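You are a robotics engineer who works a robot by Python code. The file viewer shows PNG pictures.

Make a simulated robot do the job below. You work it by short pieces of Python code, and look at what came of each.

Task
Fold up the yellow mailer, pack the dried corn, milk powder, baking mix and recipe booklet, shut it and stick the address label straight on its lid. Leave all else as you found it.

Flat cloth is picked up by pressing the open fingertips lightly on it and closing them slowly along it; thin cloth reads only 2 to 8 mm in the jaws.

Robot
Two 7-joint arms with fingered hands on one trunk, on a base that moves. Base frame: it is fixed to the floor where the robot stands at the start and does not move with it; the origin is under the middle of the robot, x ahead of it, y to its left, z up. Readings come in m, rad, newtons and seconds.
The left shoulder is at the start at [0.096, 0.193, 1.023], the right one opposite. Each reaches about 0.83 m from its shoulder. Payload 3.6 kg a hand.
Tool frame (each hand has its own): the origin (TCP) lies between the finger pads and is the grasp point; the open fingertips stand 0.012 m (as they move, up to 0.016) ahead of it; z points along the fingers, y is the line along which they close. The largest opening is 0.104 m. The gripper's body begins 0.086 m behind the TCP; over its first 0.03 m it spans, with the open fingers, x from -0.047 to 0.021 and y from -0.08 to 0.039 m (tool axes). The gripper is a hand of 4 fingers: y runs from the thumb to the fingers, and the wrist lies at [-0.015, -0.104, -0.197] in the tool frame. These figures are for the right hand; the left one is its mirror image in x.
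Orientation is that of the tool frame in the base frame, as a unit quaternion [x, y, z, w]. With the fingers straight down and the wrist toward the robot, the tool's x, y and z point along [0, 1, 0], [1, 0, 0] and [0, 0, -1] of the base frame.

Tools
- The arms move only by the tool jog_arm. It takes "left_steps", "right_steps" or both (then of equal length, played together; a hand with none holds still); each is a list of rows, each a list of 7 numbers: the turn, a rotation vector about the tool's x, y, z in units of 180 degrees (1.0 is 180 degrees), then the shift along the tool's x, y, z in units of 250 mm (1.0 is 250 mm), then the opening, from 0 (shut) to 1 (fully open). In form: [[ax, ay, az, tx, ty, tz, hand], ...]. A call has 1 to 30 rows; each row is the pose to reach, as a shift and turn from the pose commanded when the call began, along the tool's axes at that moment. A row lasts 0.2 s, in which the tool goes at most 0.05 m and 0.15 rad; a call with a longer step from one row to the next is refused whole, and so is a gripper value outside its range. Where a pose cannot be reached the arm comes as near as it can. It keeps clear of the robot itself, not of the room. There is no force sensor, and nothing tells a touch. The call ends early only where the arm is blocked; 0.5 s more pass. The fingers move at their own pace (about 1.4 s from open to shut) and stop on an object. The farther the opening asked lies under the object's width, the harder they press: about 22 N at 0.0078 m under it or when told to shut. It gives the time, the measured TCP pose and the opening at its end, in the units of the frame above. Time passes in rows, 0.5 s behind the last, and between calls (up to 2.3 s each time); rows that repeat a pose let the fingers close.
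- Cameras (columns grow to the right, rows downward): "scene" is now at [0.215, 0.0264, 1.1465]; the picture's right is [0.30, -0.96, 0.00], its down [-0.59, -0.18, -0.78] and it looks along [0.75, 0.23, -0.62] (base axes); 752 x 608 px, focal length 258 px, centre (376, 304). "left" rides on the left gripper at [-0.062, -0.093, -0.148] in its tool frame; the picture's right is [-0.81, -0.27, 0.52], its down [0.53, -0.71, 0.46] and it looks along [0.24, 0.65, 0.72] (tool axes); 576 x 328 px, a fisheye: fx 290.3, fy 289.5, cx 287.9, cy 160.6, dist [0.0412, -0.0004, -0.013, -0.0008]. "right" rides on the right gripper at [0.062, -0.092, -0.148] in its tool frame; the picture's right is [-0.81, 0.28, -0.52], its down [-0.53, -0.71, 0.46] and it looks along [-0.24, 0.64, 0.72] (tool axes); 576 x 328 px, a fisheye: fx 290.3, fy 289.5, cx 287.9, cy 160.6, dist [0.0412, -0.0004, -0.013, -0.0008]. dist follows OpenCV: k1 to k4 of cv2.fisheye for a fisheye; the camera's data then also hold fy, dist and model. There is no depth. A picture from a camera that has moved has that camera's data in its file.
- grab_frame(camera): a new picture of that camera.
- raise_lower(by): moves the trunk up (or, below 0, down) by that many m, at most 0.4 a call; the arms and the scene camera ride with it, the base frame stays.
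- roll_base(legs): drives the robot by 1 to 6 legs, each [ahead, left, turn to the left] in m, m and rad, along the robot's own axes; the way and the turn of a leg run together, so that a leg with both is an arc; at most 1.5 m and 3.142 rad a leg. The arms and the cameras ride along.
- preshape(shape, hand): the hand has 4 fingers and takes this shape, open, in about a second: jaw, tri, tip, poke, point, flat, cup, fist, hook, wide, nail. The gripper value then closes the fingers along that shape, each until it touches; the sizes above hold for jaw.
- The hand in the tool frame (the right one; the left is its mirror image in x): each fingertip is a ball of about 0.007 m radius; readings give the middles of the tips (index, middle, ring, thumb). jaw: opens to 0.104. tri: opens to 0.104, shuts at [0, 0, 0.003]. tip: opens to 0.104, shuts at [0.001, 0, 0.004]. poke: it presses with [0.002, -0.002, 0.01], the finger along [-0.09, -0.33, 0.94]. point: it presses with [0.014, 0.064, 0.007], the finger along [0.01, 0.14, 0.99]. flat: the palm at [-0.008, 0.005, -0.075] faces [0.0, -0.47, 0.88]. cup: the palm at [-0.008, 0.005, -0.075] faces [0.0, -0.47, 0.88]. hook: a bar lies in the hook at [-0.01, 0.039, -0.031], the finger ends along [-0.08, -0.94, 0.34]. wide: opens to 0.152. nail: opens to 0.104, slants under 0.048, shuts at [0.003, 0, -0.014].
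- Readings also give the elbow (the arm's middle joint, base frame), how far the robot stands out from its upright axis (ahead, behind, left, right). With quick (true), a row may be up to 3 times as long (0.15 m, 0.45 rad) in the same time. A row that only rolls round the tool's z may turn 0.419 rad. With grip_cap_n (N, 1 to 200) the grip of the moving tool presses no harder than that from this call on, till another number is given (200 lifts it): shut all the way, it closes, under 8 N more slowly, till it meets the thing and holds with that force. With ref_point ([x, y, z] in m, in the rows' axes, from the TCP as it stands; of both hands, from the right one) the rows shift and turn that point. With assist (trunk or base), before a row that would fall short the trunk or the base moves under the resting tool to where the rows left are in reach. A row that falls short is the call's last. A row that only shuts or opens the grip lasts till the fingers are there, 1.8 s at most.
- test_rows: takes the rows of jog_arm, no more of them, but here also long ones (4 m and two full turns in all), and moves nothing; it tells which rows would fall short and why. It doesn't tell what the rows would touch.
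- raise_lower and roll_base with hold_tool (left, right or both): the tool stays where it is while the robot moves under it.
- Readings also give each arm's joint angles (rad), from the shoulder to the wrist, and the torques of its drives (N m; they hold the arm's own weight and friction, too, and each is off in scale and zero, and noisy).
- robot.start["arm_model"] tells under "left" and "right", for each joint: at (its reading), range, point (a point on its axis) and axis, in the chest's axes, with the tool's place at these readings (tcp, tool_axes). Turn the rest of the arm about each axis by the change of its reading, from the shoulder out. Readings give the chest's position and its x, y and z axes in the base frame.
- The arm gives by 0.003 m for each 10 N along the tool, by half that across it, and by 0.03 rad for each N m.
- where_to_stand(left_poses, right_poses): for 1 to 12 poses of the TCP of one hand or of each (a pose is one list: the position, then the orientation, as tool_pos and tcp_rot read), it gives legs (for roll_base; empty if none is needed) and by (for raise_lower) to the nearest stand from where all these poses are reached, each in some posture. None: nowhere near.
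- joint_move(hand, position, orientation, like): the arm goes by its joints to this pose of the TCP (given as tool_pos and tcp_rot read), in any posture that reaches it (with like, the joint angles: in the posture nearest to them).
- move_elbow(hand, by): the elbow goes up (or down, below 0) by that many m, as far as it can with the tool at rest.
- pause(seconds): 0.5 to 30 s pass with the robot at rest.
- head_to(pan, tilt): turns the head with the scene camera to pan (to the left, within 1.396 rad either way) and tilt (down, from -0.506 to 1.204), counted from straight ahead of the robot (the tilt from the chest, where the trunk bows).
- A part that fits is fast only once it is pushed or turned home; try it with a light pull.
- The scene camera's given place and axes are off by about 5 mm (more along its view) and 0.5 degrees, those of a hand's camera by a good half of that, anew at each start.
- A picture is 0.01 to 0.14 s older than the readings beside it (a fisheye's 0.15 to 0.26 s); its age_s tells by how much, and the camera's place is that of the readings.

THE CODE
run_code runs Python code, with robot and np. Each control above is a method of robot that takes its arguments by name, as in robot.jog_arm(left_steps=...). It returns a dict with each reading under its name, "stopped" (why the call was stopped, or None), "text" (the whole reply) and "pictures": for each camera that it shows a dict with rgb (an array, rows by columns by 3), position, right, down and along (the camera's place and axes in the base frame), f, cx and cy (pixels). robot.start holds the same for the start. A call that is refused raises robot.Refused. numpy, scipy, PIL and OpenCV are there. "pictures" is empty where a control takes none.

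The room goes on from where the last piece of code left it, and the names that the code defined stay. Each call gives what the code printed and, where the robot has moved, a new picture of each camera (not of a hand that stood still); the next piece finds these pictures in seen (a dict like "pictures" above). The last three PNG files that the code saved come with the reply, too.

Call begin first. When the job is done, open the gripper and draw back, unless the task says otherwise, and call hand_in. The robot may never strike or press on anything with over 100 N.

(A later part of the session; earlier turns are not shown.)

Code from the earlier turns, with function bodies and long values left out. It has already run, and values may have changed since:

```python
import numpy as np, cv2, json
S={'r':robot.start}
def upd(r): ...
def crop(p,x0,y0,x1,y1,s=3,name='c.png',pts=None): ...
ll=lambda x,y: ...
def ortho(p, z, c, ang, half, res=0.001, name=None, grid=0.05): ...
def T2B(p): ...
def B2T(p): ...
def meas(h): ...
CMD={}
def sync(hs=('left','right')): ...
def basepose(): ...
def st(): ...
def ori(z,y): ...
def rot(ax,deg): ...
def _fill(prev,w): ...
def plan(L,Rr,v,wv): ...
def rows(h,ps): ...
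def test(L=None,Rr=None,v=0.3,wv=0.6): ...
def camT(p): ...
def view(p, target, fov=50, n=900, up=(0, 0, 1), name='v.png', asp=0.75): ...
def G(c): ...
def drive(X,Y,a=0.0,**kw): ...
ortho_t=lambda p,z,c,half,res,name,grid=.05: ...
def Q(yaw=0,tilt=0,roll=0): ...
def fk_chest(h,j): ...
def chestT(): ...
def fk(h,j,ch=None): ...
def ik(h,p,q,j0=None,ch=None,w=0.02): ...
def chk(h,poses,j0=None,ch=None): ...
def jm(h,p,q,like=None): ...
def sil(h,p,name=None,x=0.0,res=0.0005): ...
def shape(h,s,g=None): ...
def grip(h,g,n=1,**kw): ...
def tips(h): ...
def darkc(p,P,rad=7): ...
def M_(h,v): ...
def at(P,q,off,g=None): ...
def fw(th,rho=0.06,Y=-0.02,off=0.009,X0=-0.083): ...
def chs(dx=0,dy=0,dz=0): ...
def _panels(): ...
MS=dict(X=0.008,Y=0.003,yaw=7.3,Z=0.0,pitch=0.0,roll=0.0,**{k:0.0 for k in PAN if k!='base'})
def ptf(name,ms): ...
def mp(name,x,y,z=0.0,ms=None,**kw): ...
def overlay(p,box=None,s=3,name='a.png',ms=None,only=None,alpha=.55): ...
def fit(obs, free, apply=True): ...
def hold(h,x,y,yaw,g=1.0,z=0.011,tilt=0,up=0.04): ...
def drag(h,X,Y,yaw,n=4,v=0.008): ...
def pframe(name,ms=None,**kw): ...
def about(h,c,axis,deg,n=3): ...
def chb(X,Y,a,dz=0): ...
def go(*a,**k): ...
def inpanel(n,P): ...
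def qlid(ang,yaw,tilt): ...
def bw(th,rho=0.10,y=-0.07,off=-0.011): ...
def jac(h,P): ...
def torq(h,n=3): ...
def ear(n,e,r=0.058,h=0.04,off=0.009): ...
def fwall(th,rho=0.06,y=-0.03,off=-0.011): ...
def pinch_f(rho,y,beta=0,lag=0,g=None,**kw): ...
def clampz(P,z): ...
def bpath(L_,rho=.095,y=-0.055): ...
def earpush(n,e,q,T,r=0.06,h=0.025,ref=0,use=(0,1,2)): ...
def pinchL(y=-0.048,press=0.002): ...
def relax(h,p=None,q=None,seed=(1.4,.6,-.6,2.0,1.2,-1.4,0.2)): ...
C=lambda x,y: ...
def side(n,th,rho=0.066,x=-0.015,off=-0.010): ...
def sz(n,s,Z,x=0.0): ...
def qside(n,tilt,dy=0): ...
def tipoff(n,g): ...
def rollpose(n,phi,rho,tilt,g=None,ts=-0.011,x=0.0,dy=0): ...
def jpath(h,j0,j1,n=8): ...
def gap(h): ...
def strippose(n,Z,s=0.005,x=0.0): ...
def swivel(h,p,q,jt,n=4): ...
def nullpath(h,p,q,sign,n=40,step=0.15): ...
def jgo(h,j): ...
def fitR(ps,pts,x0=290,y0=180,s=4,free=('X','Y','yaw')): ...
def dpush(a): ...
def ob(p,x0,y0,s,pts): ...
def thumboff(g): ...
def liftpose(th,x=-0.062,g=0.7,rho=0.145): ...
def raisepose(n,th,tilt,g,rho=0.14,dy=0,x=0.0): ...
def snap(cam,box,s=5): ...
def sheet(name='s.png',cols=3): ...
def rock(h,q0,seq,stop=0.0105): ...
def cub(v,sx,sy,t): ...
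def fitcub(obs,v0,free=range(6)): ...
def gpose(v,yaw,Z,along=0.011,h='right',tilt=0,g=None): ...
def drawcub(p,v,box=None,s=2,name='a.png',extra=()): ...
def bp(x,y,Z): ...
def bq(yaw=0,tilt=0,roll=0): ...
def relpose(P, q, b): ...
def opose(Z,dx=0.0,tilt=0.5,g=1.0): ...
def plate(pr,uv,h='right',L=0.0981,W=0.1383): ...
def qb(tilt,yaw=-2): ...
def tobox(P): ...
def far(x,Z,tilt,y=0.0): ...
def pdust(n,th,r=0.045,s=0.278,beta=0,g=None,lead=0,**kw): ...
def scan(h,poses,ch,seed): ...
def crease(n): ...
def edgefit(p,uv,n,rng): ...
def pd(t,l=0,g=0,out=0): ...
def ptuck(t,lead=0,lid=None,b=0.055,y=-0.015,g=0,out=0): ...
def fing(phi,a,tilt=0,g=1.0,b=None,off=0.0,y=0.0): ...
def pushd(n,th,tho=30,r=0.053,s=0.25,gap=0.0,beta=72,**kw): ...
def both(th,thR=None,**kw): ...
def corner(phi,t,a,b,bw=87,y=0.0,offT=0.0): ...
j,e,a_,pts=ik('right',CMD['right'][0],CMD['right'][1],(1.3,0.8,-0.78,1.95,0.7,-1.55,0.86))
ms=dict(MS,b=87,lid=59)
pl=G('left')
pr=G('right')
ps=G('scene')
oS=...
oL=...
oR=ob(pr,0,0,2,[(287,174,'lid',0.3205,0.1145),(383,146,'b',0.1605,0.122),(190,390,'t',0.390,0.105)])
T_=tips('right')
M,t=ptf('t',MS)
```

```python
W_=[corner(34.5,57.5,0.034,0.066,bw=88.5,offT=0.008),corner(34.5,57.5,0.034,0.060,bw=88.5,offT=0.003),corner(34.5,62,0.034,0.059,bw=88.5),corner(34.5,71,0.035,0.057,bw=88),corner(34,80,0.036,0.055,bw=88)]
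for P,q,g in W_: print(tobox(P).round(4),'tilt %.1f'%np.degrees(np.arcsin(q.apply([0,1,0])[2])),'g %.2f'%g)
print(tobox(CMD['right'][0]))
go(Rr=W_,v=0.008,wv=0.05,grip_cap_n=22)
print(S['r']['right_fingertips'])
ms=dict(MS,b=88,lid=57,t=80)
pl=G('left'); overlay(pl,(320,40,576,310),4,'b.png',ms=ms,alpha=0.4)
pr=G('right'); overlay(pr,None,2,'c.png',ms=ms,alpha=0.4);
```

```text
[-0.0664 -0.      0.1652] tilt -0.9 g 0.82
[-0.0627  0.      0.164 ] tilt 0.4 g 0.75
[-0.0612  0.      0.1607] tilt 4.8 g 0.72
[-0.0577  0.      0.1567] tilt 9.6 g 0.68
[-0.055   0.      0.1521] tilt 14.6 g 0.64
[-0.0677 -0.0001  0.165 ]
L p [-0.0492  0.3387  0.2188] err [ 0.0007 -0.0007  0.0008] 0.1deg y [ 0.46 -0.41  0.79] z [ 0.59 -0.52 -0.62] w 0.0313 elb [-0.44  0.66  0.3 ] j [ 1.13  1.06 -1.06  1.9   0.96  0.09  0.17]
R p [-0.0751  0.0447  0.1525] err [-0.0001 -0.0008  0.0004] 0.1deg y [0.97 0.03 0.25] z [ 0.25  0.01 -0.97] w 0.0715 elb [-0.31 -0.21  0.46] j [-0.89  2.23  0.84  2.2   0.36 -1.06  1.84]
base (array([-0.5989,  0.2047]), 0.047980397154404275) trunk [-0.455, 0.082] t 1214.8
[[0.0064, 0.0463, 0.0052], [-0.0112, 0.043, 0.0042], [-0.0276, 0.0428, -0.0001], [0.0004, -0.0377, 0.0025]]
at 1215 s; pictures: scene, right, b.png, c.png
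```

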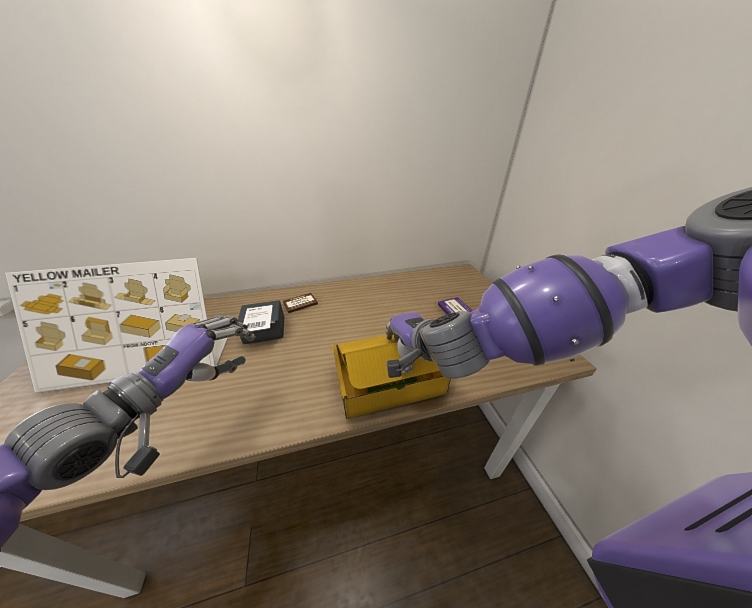

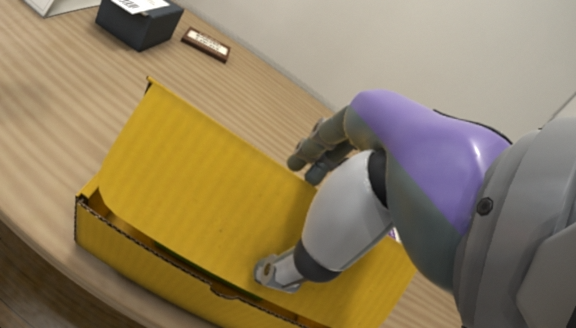

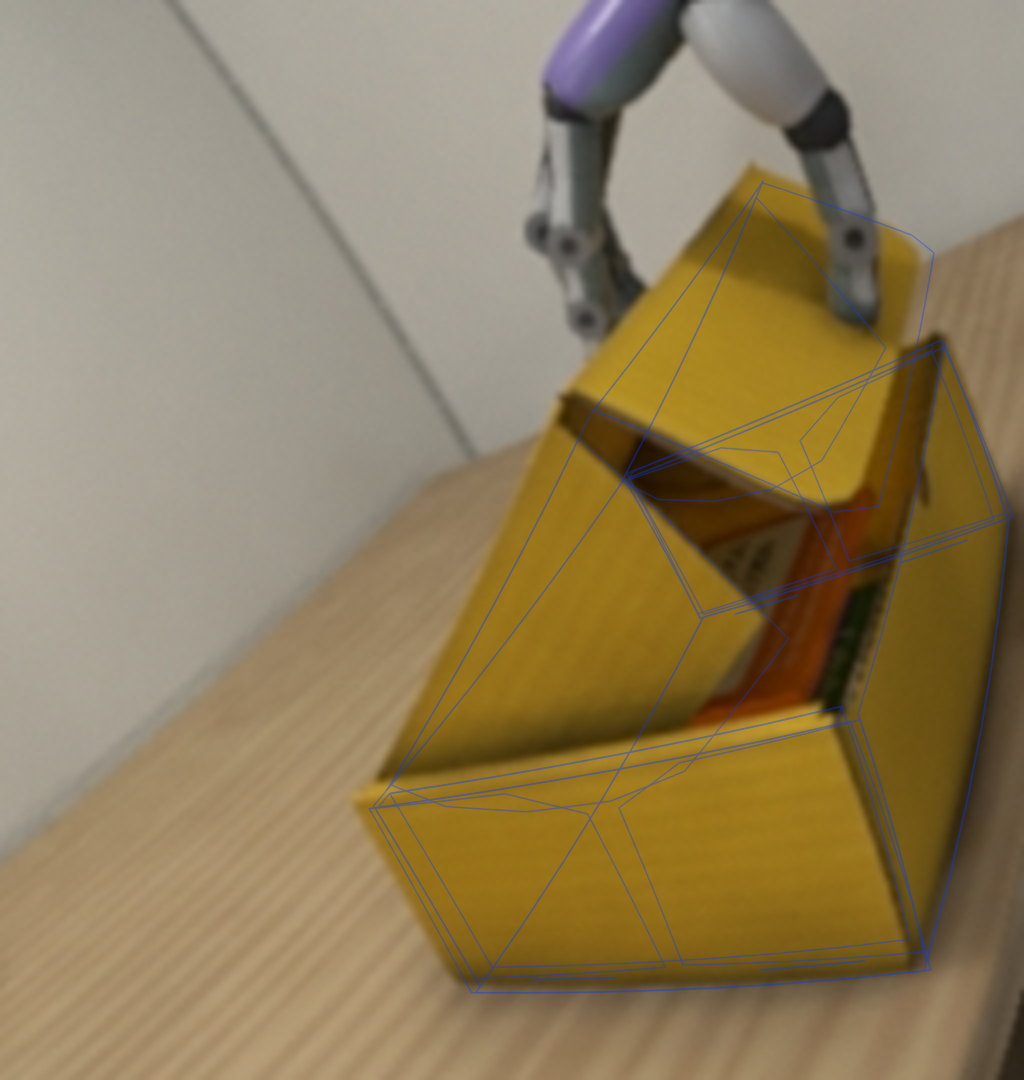

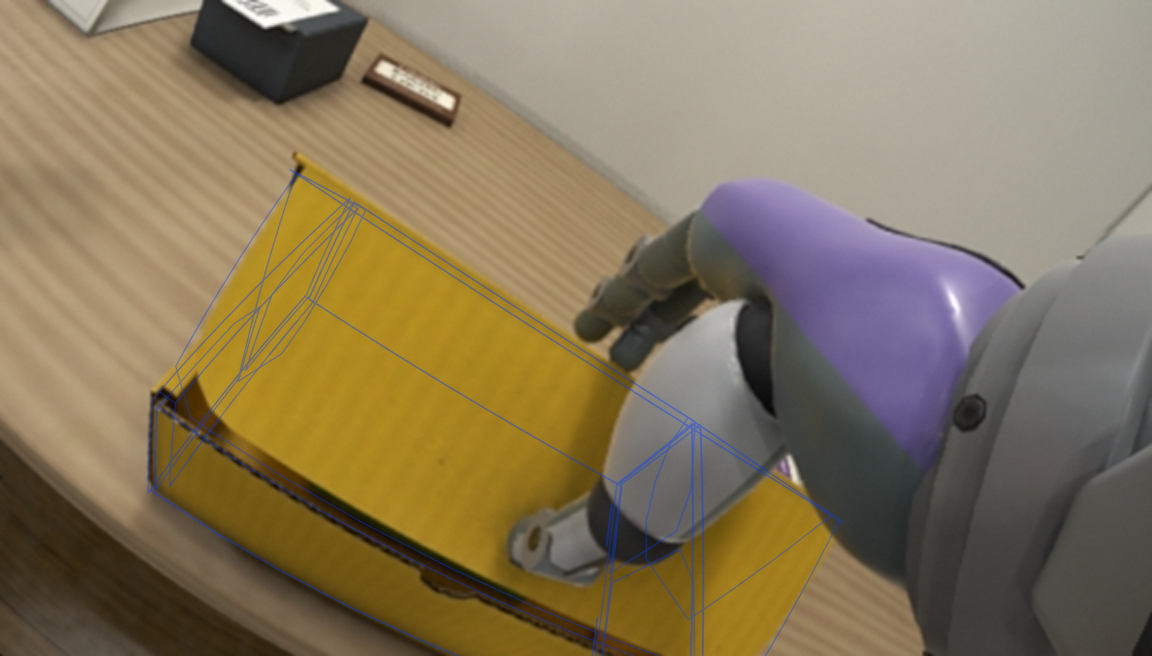

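```python
W_=[corner(33,89,0.037,0.052,bw=88),corner(32,98,0.038,0.049,bw=87.5),corner(31,106,0.039,0.046,bw=87.5)]
go(Rr=W_,v=0.008,wv=0.06)
print(S['r']['right_fingertips'])
ms=dict(MS,b=87.5,lid=59.5,t=106)
pl=G('left'); overlay(pl,(390,60,576,260),5.5,'b.png',ms=ms,alpha=0.3)
pr=G('right'); crop(pr,40,60,420,328,3.5,'c.png')
```

```text
L p [-0.0493  0.3384  0.2185] err [ 0.0007 -0.0009  0.0005] 0.2deg y [ 0.46 -0.41  0.79] z [ 0.58 -0.53 -0.62] w 0.0313 elb [-0.44  0.66  0.3 ] j [ 1.13  1.05 -1.07  1.89  0.96  0.1   0.17]
R p [-0.0649  0.0445  0.1409] err [ 0.0008 -0.0013  0.0002] 0.3deg y [0.89 0.03 0.45] z [ 0.45  0.01 -0.89] w 0.0623 elb [-0.3  -0.2   0.45] j [-0.99  2.28  0.74  2.2  -0.04 -1.2   2.1 ]
base (array([-0.5989,  0.2047]), 0.047980397154404275) trunk [-0.455, 0.082] t 1216.3
[[0.0058, 0.0415, 0.004], [-0.0114, 0.0389, 0.0041], [-0.0275, 0.0383, -0.0001], [-0.0013, -0.0333, 0.0025]]
at 1216 s; pictures: scene, right, b.png, c.png
```

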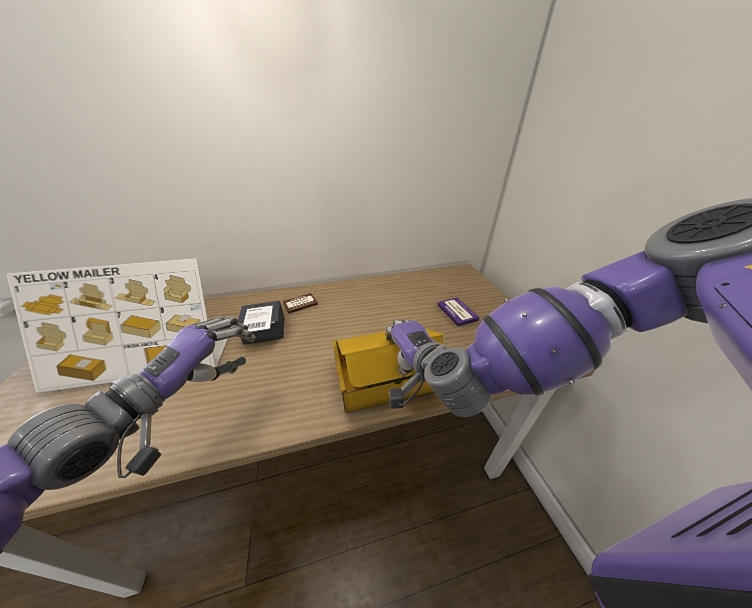

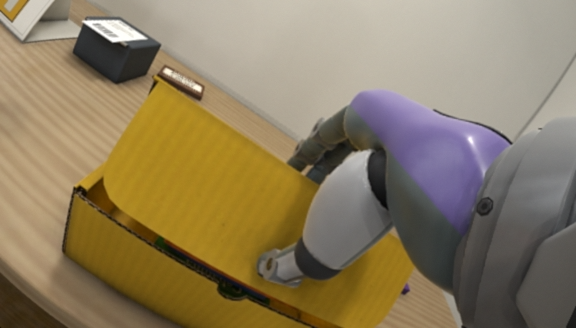

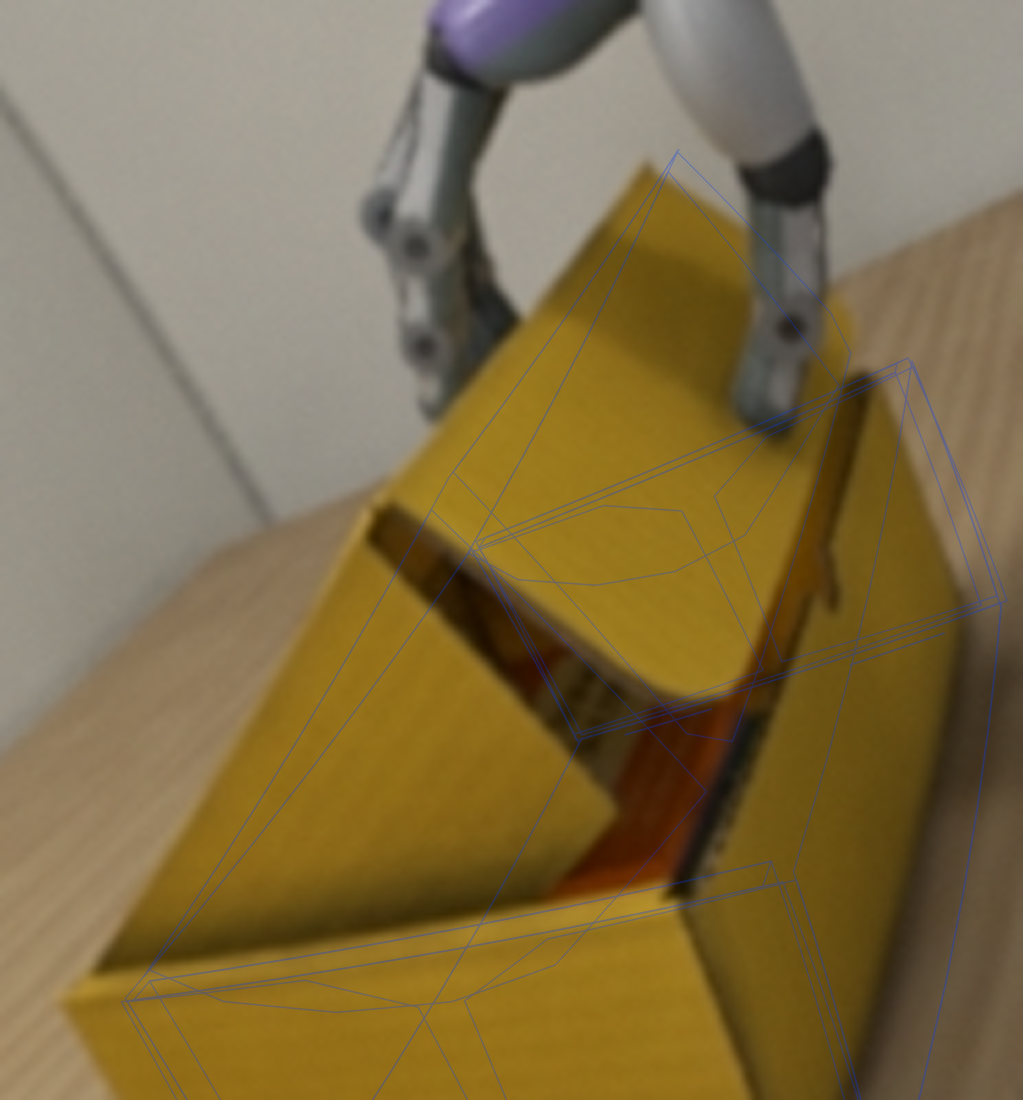

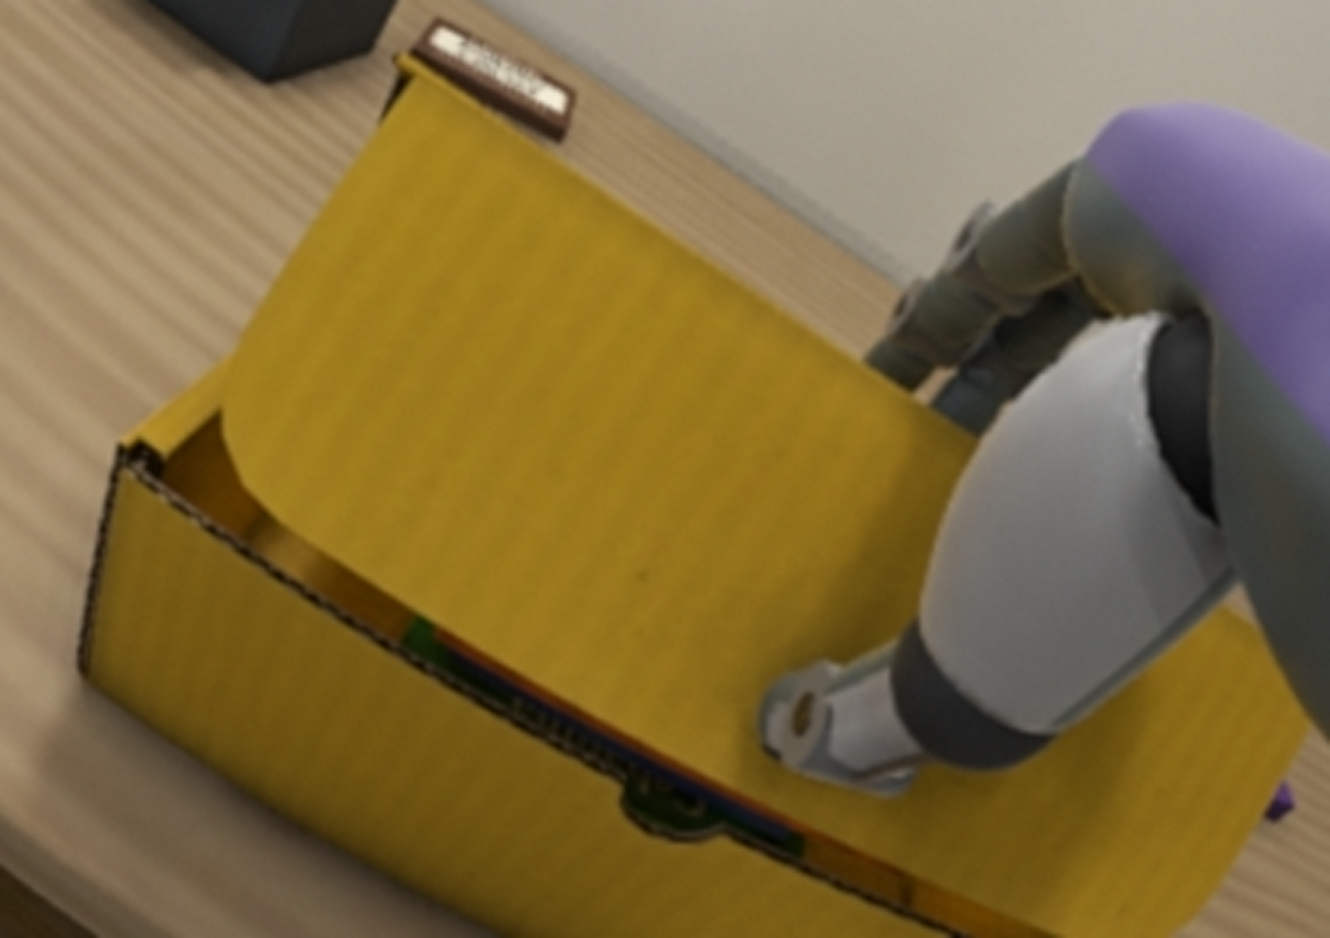

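```python
ps=G('scene'); crop(ps,310,280,470,440,6,'a.png'); crop(pl,340,60,576,310,4.3,'b.png')
oL=ob(pl,390,60,5.5,[(376,506,'lid',0.3205,0.1145),(647,162,'lid',0.3205,-0.1145),(620,812,'dL',0.289,0.187),(62,997,'b',0.1605,0.122),(868,377,'f',-0.1612,-0.122),(695,895,'f',-0.1612,0.122),(700,703,'t',0.390,0.105)])
oR=ob(pr,40,60,3.5,[(398,56,'lid',0.3205,0.1145),(124,452,'f',-0.1612,0.122),(84,675,'base',-0.08,0.125),(232,465,'t',0.390,0.105)])
MS['lid']=58; MS['t']=95
fit(oL+oR,['X','Y','yaw','lid','b','t','f'])
print('phi',180-MS['b']-MS['lid'], 'tip',tobox(mp('t',0.394,0)),'wall',tobox(mp('f',-0.1612,0)),'hinge',tobox(mp('lid',0.1605,0)))
T_=tips('right'); M,t=ptf('lid',MS); print(((T_-t)@M).round(4)); M,t=ptf('t',MS); print(((T_[3]-t)@M).round(4))
print(CMD['right'][2])
```

```text
{'X': -0.0024, 'Y': 0.0464, 'yaw': 1.4555, 'lid': 59.8106, 'b': 88.4287, 't': 90.3498, 'f': 87.5087} res [ 2.4  2.5 -0.1  2.8  3.2  1.7  3.2  0.5 -0.6  0.7  1.8 -1.1  1.8  2.4  1.7  0.7  4.1  2.7  0.3  0.2 -2.7 -7.3]
phi 31.760716503838964 tip [-0.0921  0.      0.1045] wall [-0.0835 -0.      0.0836] hinge [0.0822 0.     0.083 ]
[[ 0.2891  0.0058 -0.0065]
 [ 0.2903 -0.0114 -0.0043]
 [ 0.2942 -0.0275 -0.0061]
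 [ 0.3291 -0.0019  0.0567]]
[ 0.3771 -0.0019 -0.009 ]
0.48050037974002086
at 1216 s; pictures: a.png, b.png
```

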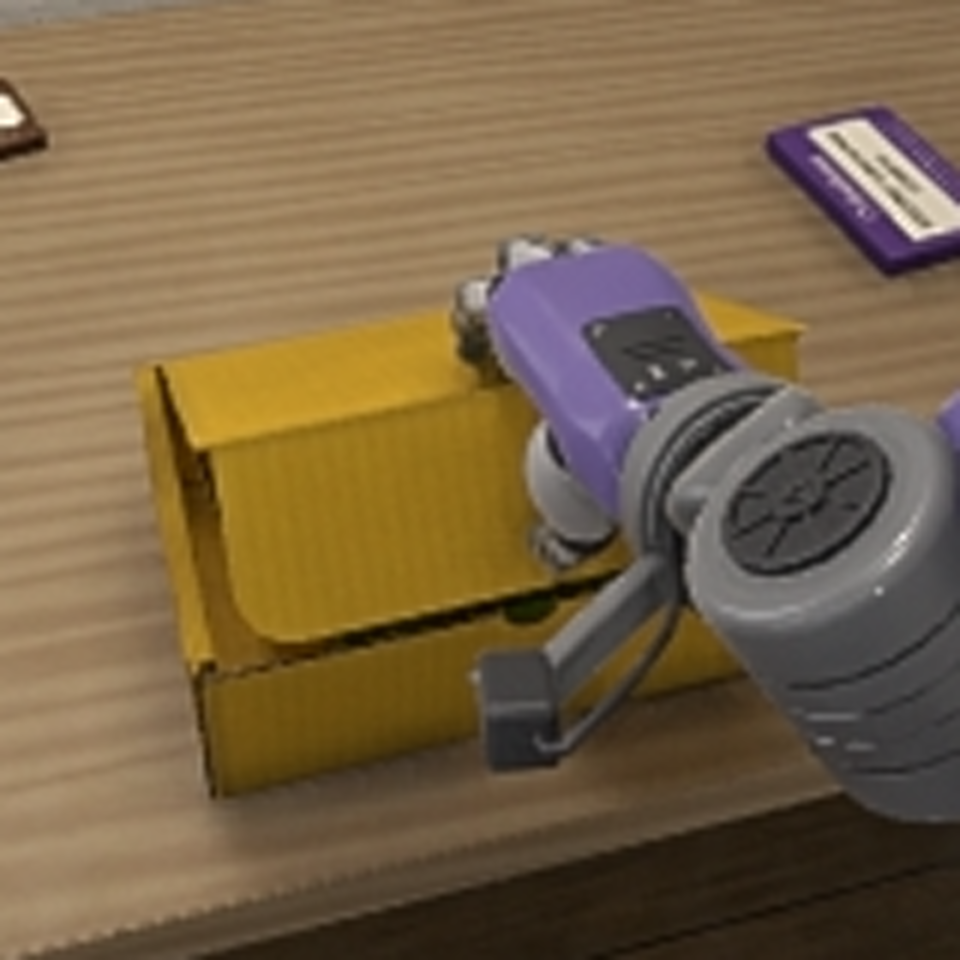

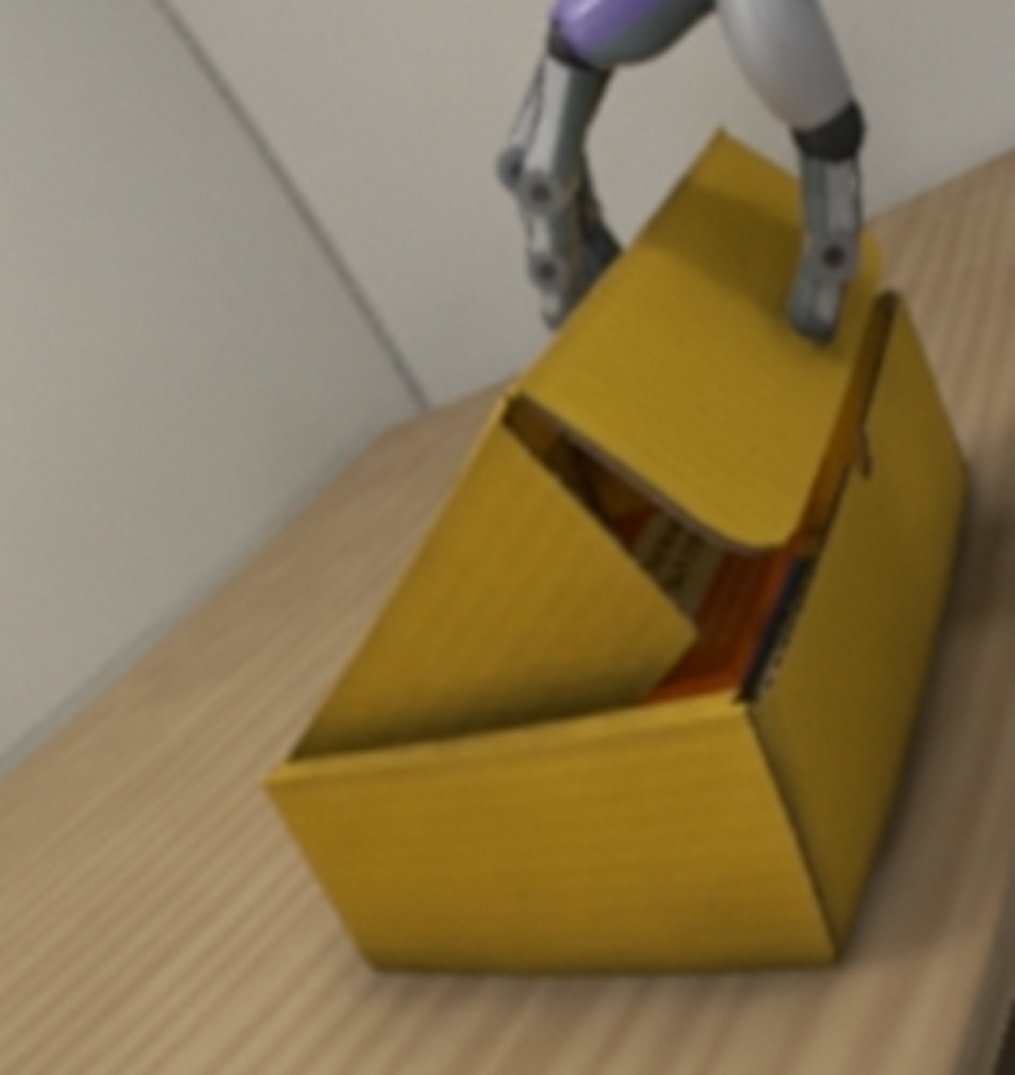

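```python
upd(robot.pause(seconds=1.0)); print(S['r']['right_width'],S['r']['right_fingertips']); print(S['r']['text'][-900:])
pl=G('left'); crop(pl,390,60,576,260,5.5,'b.png')
```

```text
0.057 [[0.0055, 0.0389, 0.0039], [-0.0106, 0.0373, 0.0045], [-0.0267, 0.0367, 0.0002], [-0.0009, -0.0323, 0.0032]]
.003]]
left_joint angles: [1.127, 1.054, -1.07, 1.894, 0.962, 0.099, 0.168]
left_joint torques: [11.92, 4.54, 7.08, 2.16, 0.19, 1.0, -0.01]
left_elbow: [-0.0608, 0.1954, 1.1004]
right_tool_pos: [0.6301, -0.0111, 0.9417]
right_tcp_rot: [0.377, 0.896, 0.215, 0.092]
right_width: 0.057
right_shape: jaw
right_fingertips: [[0.0055, 0.0389, 0.0039], [-0.0106, 0.0373, 0.0045], [-0.0267, 0.0367, 0.0002], [-0.0009, -0.0323, 0.0032]]
right_joint angles: [-0.986, 2.283, 0.738, 2.201, -0.038, -1.196, 2.096]
right_joint torques: [11.05, 1.97, 5.0, -2.52, -0.8, -0.02, 0.1]
right_elbow: [0.6169, -0.3516, 1.2472]
trunk travel left (down, up): [-0.455, 0.082]
robot x, y, heading: [0.1273, -0.2532, 0.788]
stands out: [0.596, 0.26, 0.526, 0.491]
chest position: [0.1574, -0.2267, 1.2334]
chest axes: [[0.6491, 0.6564, -0.3844], [-0.7111, 0.7031, 0.0001], [0.2703, 0.2733, 0.9232]]
head pan, tilt: [-0.3, 0.621]
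at 1217 s; pictures: scene, right, b.png
```

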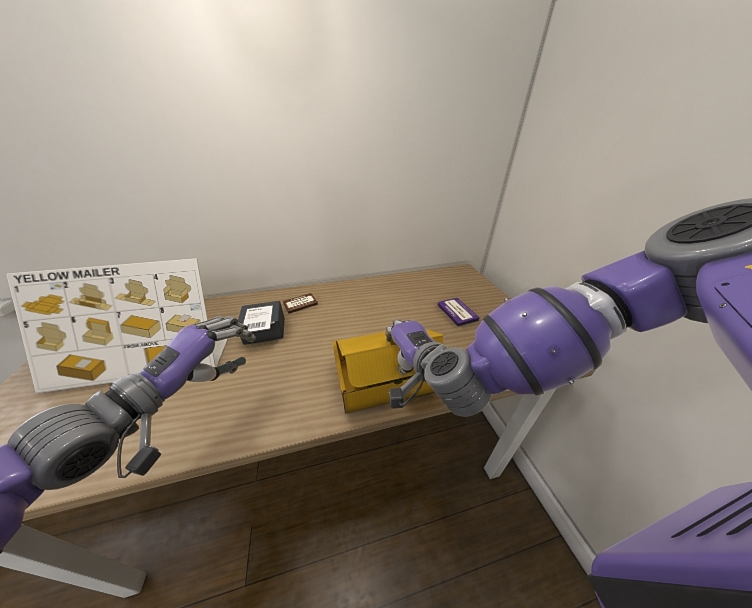

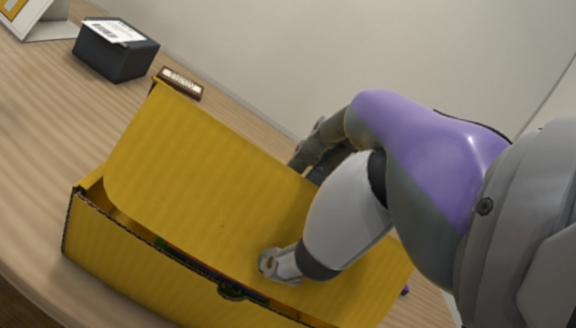

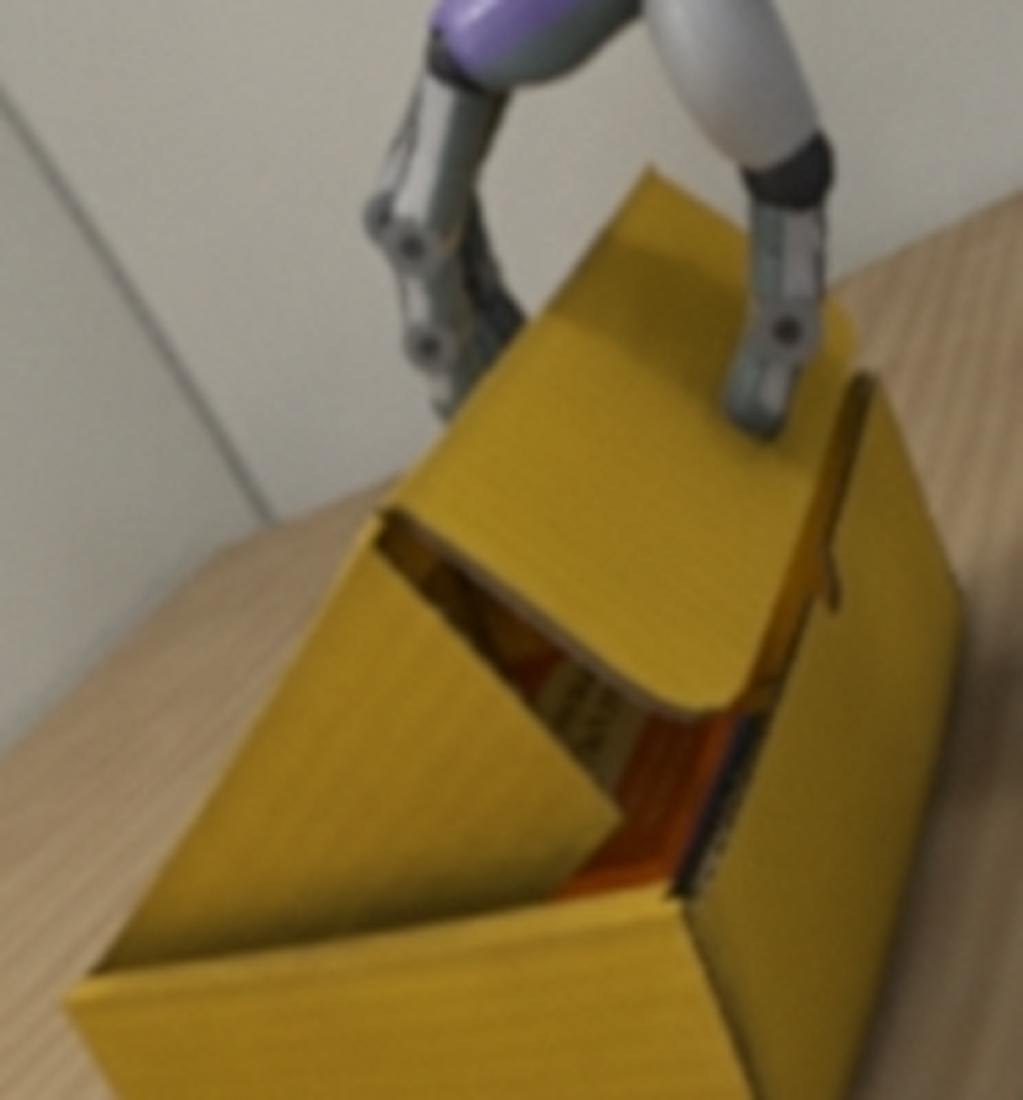

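```python
P,q,g=CMD['right']
for i in range(2):
    print(grip('right',0.44,5,grip_cap_n=22),S['r']['right_fingertips'])
pl=G('left'); crop(pl,390,60,576,260,5.5,'b.png')
pr=G('right'); crop(pr,40,60,420,328,3.5,'c.png')
```

```text
0.0565 [[0.0055, 0.0389, 0.0039], [-0.011, 0.0367, 0.0037], [-0.0267, 0.0367, 0.0002], [-0.0009, -0.0323, 0.0032]]
0.0551 [[0.0057, 0.0383, 0.0039], [-0.011, 0.0367, 0.0037], [-0.0267, 0.0367, 0.0002], [-0.0009, -0.0323, 0.0032]]
at 1220 s; pictures: scene, b.png, c.png
```

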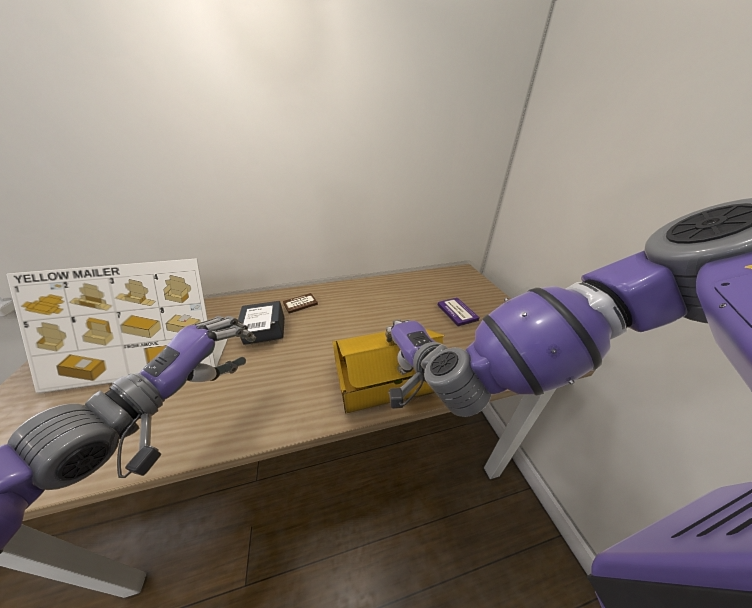

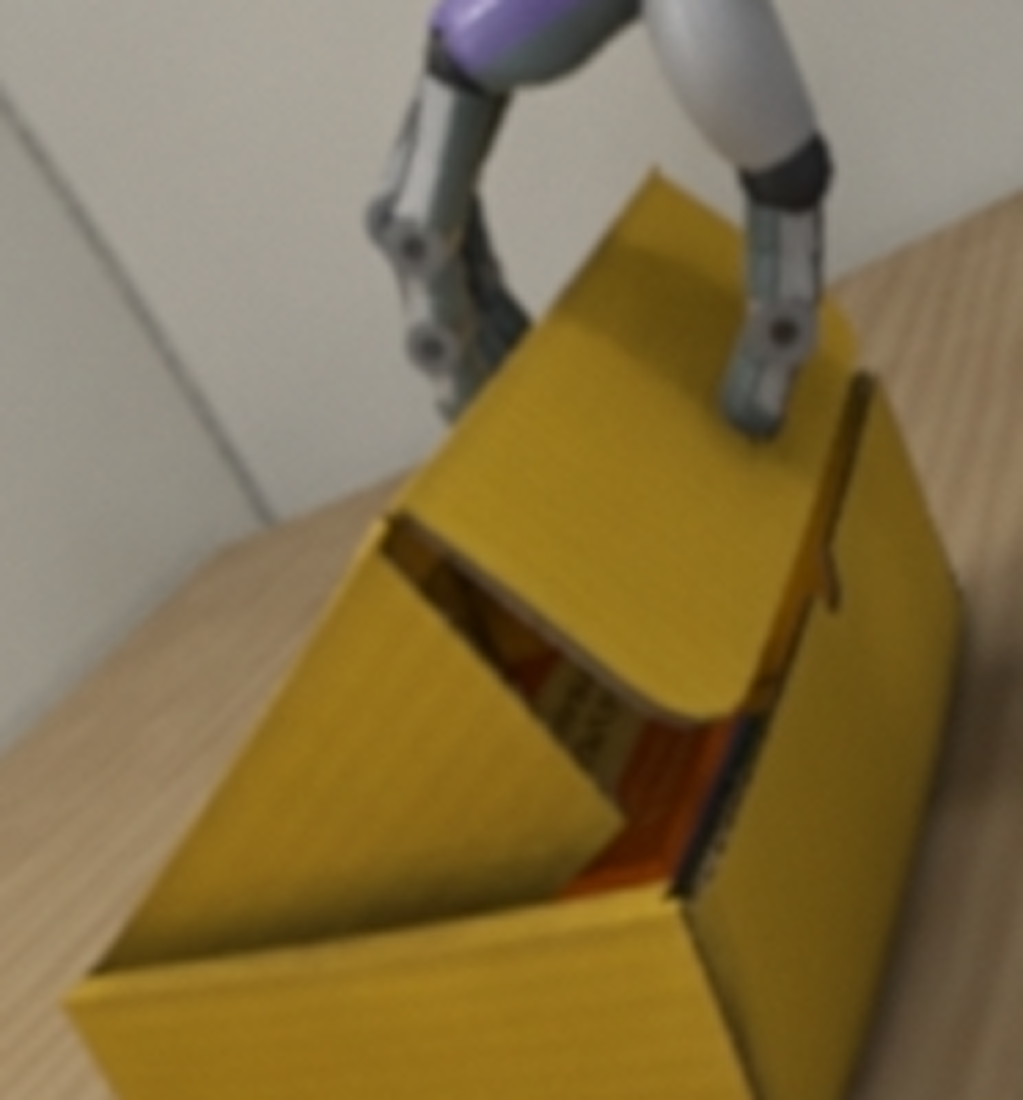

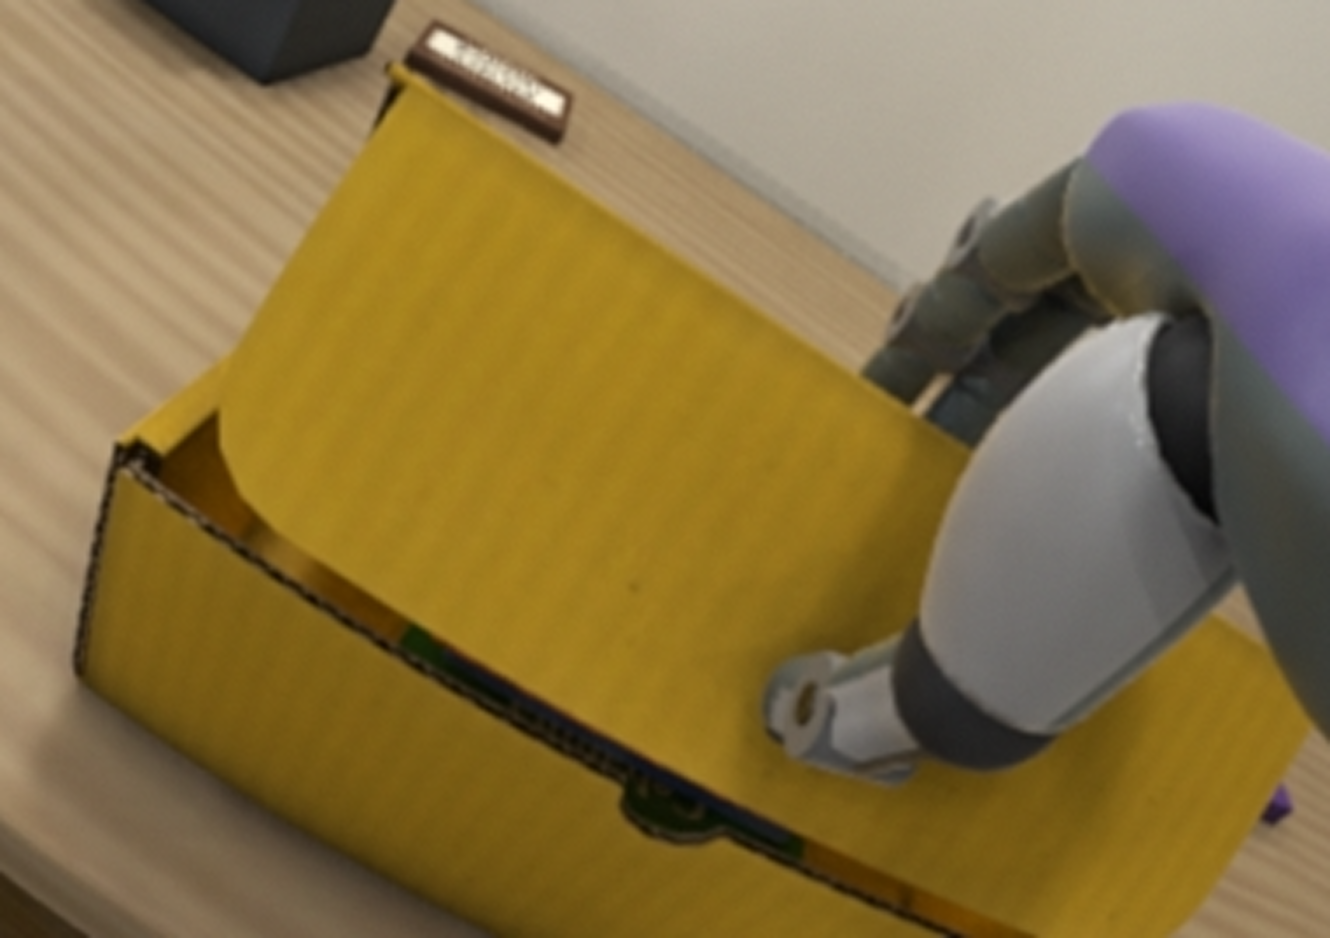

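```python
qh=bq(-80,60)
def hold(Z,y=0.1235): return at(bp(-0.04,y,Z),qh,thumboff(0),0.0)
r=test(L=[hold(0.13,0.15),hold(0.10),hold(0.087)])
if 'every row' in r['text']:
    go(L=[hold(0.125,0.15),hold(0.102)],v=0.035,wv=0.15)
    pl=G('left'); overlay(pl,(200,0,576,328),3,'b.png',ms=dict(MS,lid=61,t=92),alpha=.3)
    ps=G('scene'); crop(ps,290,290,450,430,6,'a.png',pts=tips('left'))
```

```text
every row is in reach
left fingertips at the last pose, as now bent (base frame): [[0.571, 0.079, 0.915], [0.581, 0.093, 0.915], [0.587, 0.108, 0.917], [0.555, 0.099, 0.874]]
L p [-0.0469  0.1644  0.108 ] err [-0.0017 -0.0026 -0.0022] 0.3deg y [ 0.09 -0.49  0.87] z [ 0.17 -0.85 -0.5 ] w 0.0 elb [-0.29  0.49  0.28] j [ 1.46  0.36 -1.74  0.89  0.4   1.02  0.79]
R p [-0.0645  0.0445  0.1407] err [ 0.0012 -0.0013 -0.    ] 0.2deg y [0.89 0.03 0.45] z [ 0.45  0.01 -0.89] w 0.0508 elb [-0.3  -0.2   0.45] j [-0.99  2.28  0.74  2.2  -0.04 -1.2   2.09]
base (array([-0.5989,  0.2047]), 0.047980397154404275) trunk [-0.455, 0.082] t 1221.6
at 1222 s; pictures: scene, right, left, b.png, a.png
```

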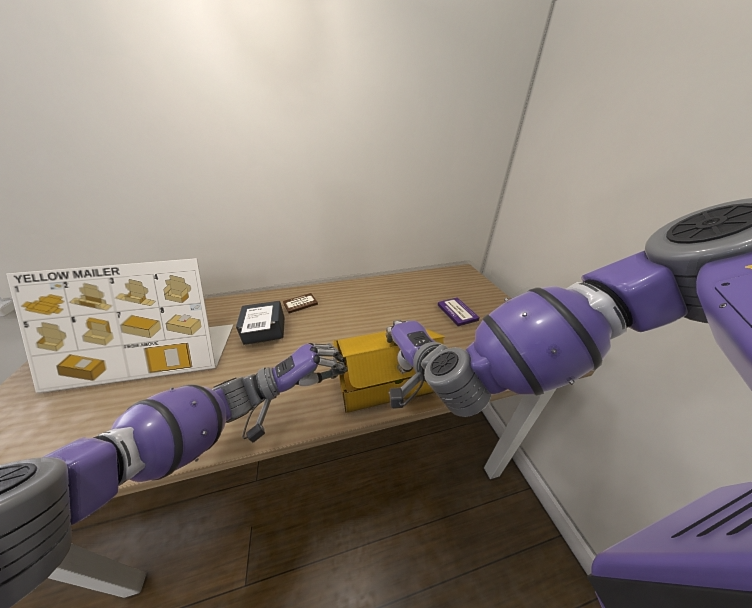

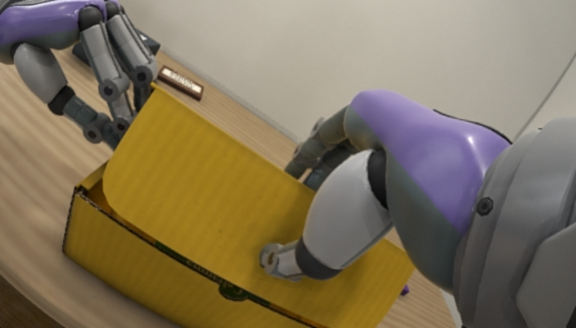

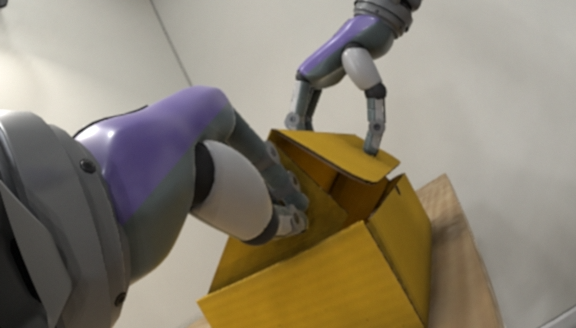

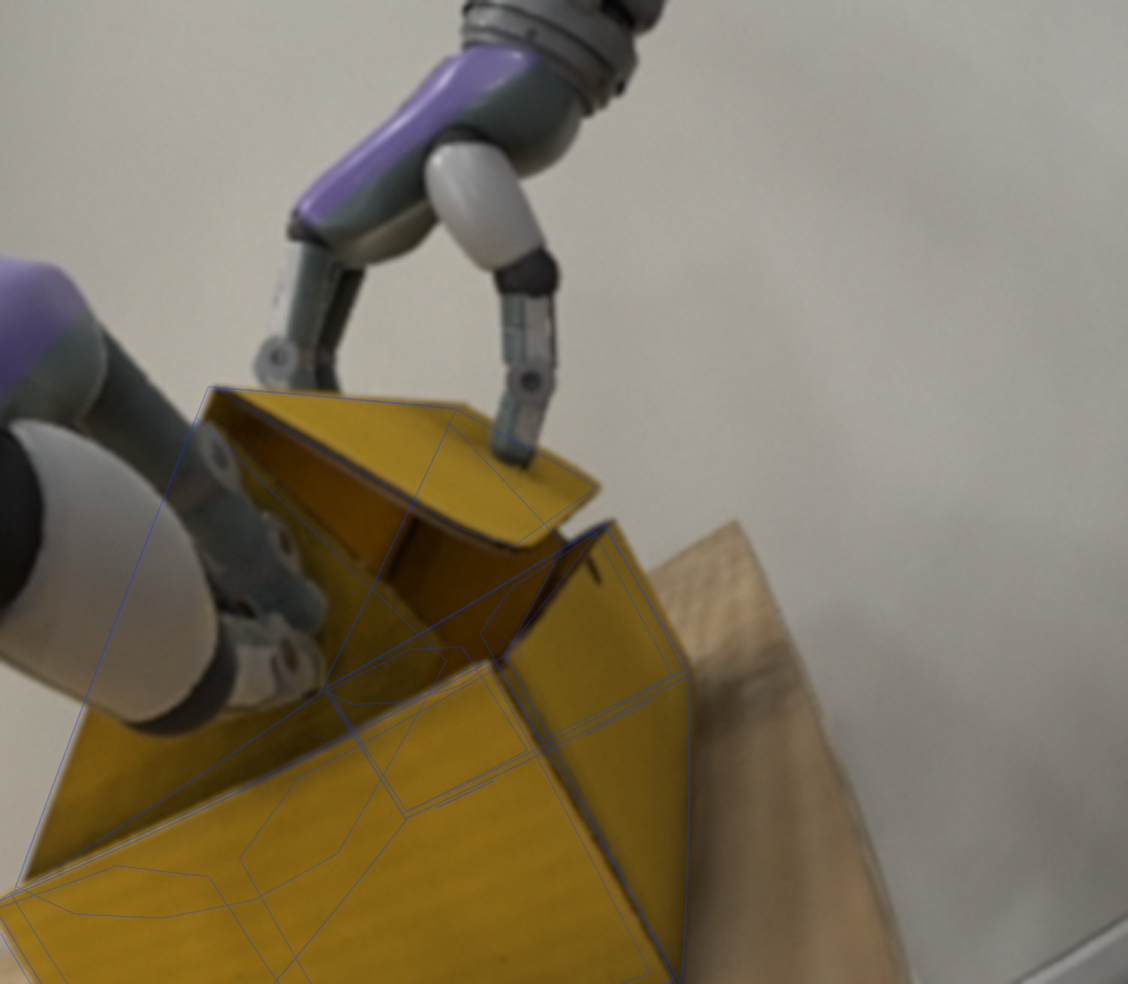

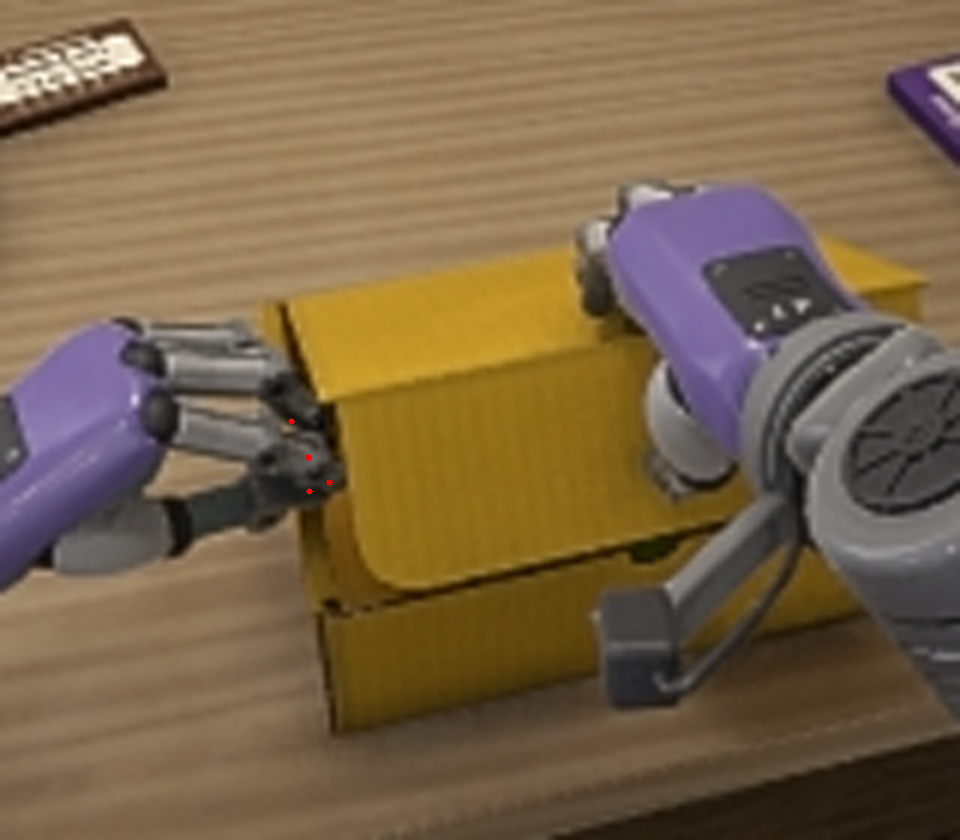

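```python
MS['lid']=61; MS['t']=92
go(L=[hold(0.0885,0.126)],v=0.006,show=False)
T_=tips('right'); M,t=ptf('t',MS); loc=(T_[3]-t)@M; print(loc,S['r']['right_fingertips'],'left tips',tobox(tips('left')).round(3))
def thb(phi,t,ds=0): return mp('t',loc[0]+ds,loc[1],loc[2],lid=180-MS['b']-phi,t=t)
print(tobox(T_[3]),tobox(thb(29.5,104)),'tip',tobox(mp('t',0.394,0,lid=180-MS['b']-29.5,t=104)))
P,q,g=CMD['right']; Pm,qm=meas('right'); corr=P-Pm
tho=np.array(S['r']['right_fingertips'][3]); print(tho)
q2=bq(0,31)
go(Rr=[at(thb(30,98)+corr,bq(0,29),thumboff(0.48),0.48),at(thb(29.5,104,-0.001)+corr,q2,thumboff(0.52),0.52)],v=0.008,wv=0.05)
print(S['r']['right_fingertips'])
pl=G('left'); overlay(pl,(260,90,460,290),5.5,'b.png',ms=dict(MS,lid=62,t=104),alpha=.3);
```

```text
[ 0.369  -0.0011 -0.0079] [[0.0054, 0.0351, 0.004], [-0.0119, 0.0331, 0.0042], [-0.0265, 0.0323, 0.0005], [-0.0007, -0.028, 0.0028]] left tips [[-0.044  0.116  0.097]
 [-0.03   0.122  0.095]
 [-0.013  0.126  0.098]
 [-0.039  0.123  0.092]]
[-0.0857 -0.0011  0.1255] [-0.0777 -0.0011  0.1171] tip [-0.0767 -0.      0.0909]
[-0.0007 -0.028   0.0028]
L p [-0.0454  0.1684  0.0957] err [-0.0002 -0.0012 -0.001 ] 0.4deg y [ 0.09 -0.49  0.86] z [ 0.17 -0.85 -0.5 ] w 0.0 elb [-0.3   0.48  0.27] j [ 1.43  0.32 -1.74  0.79  0.39  1.08  0.79]
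R p [-0.0519  0.0436  0.1397] err [ 0.0004 -0.0016  0.0014] 0.2deg y [0.86 0.02 0.52] z [ 0.52  0.01 -0.86] w 0.0522 elb [-0.3  -0.19  0.44] j [-1.03  2.32  0.73  2.15 -0.13 -1.23  2.16]
base (array([-0.5989,  0.2047]), 0.047980397154404275) trunk [-0.455, 0.082] t 1223.5
[[0.0057, 0.0362, 0.0039], [-0.0116, 0.0346, 0.0041], [-0.0264, 0.0334, 0.0004], [-0.0003, -0.0309, 0.0025]]
at 1223 s; pictures: scene, right, left, b.png
```

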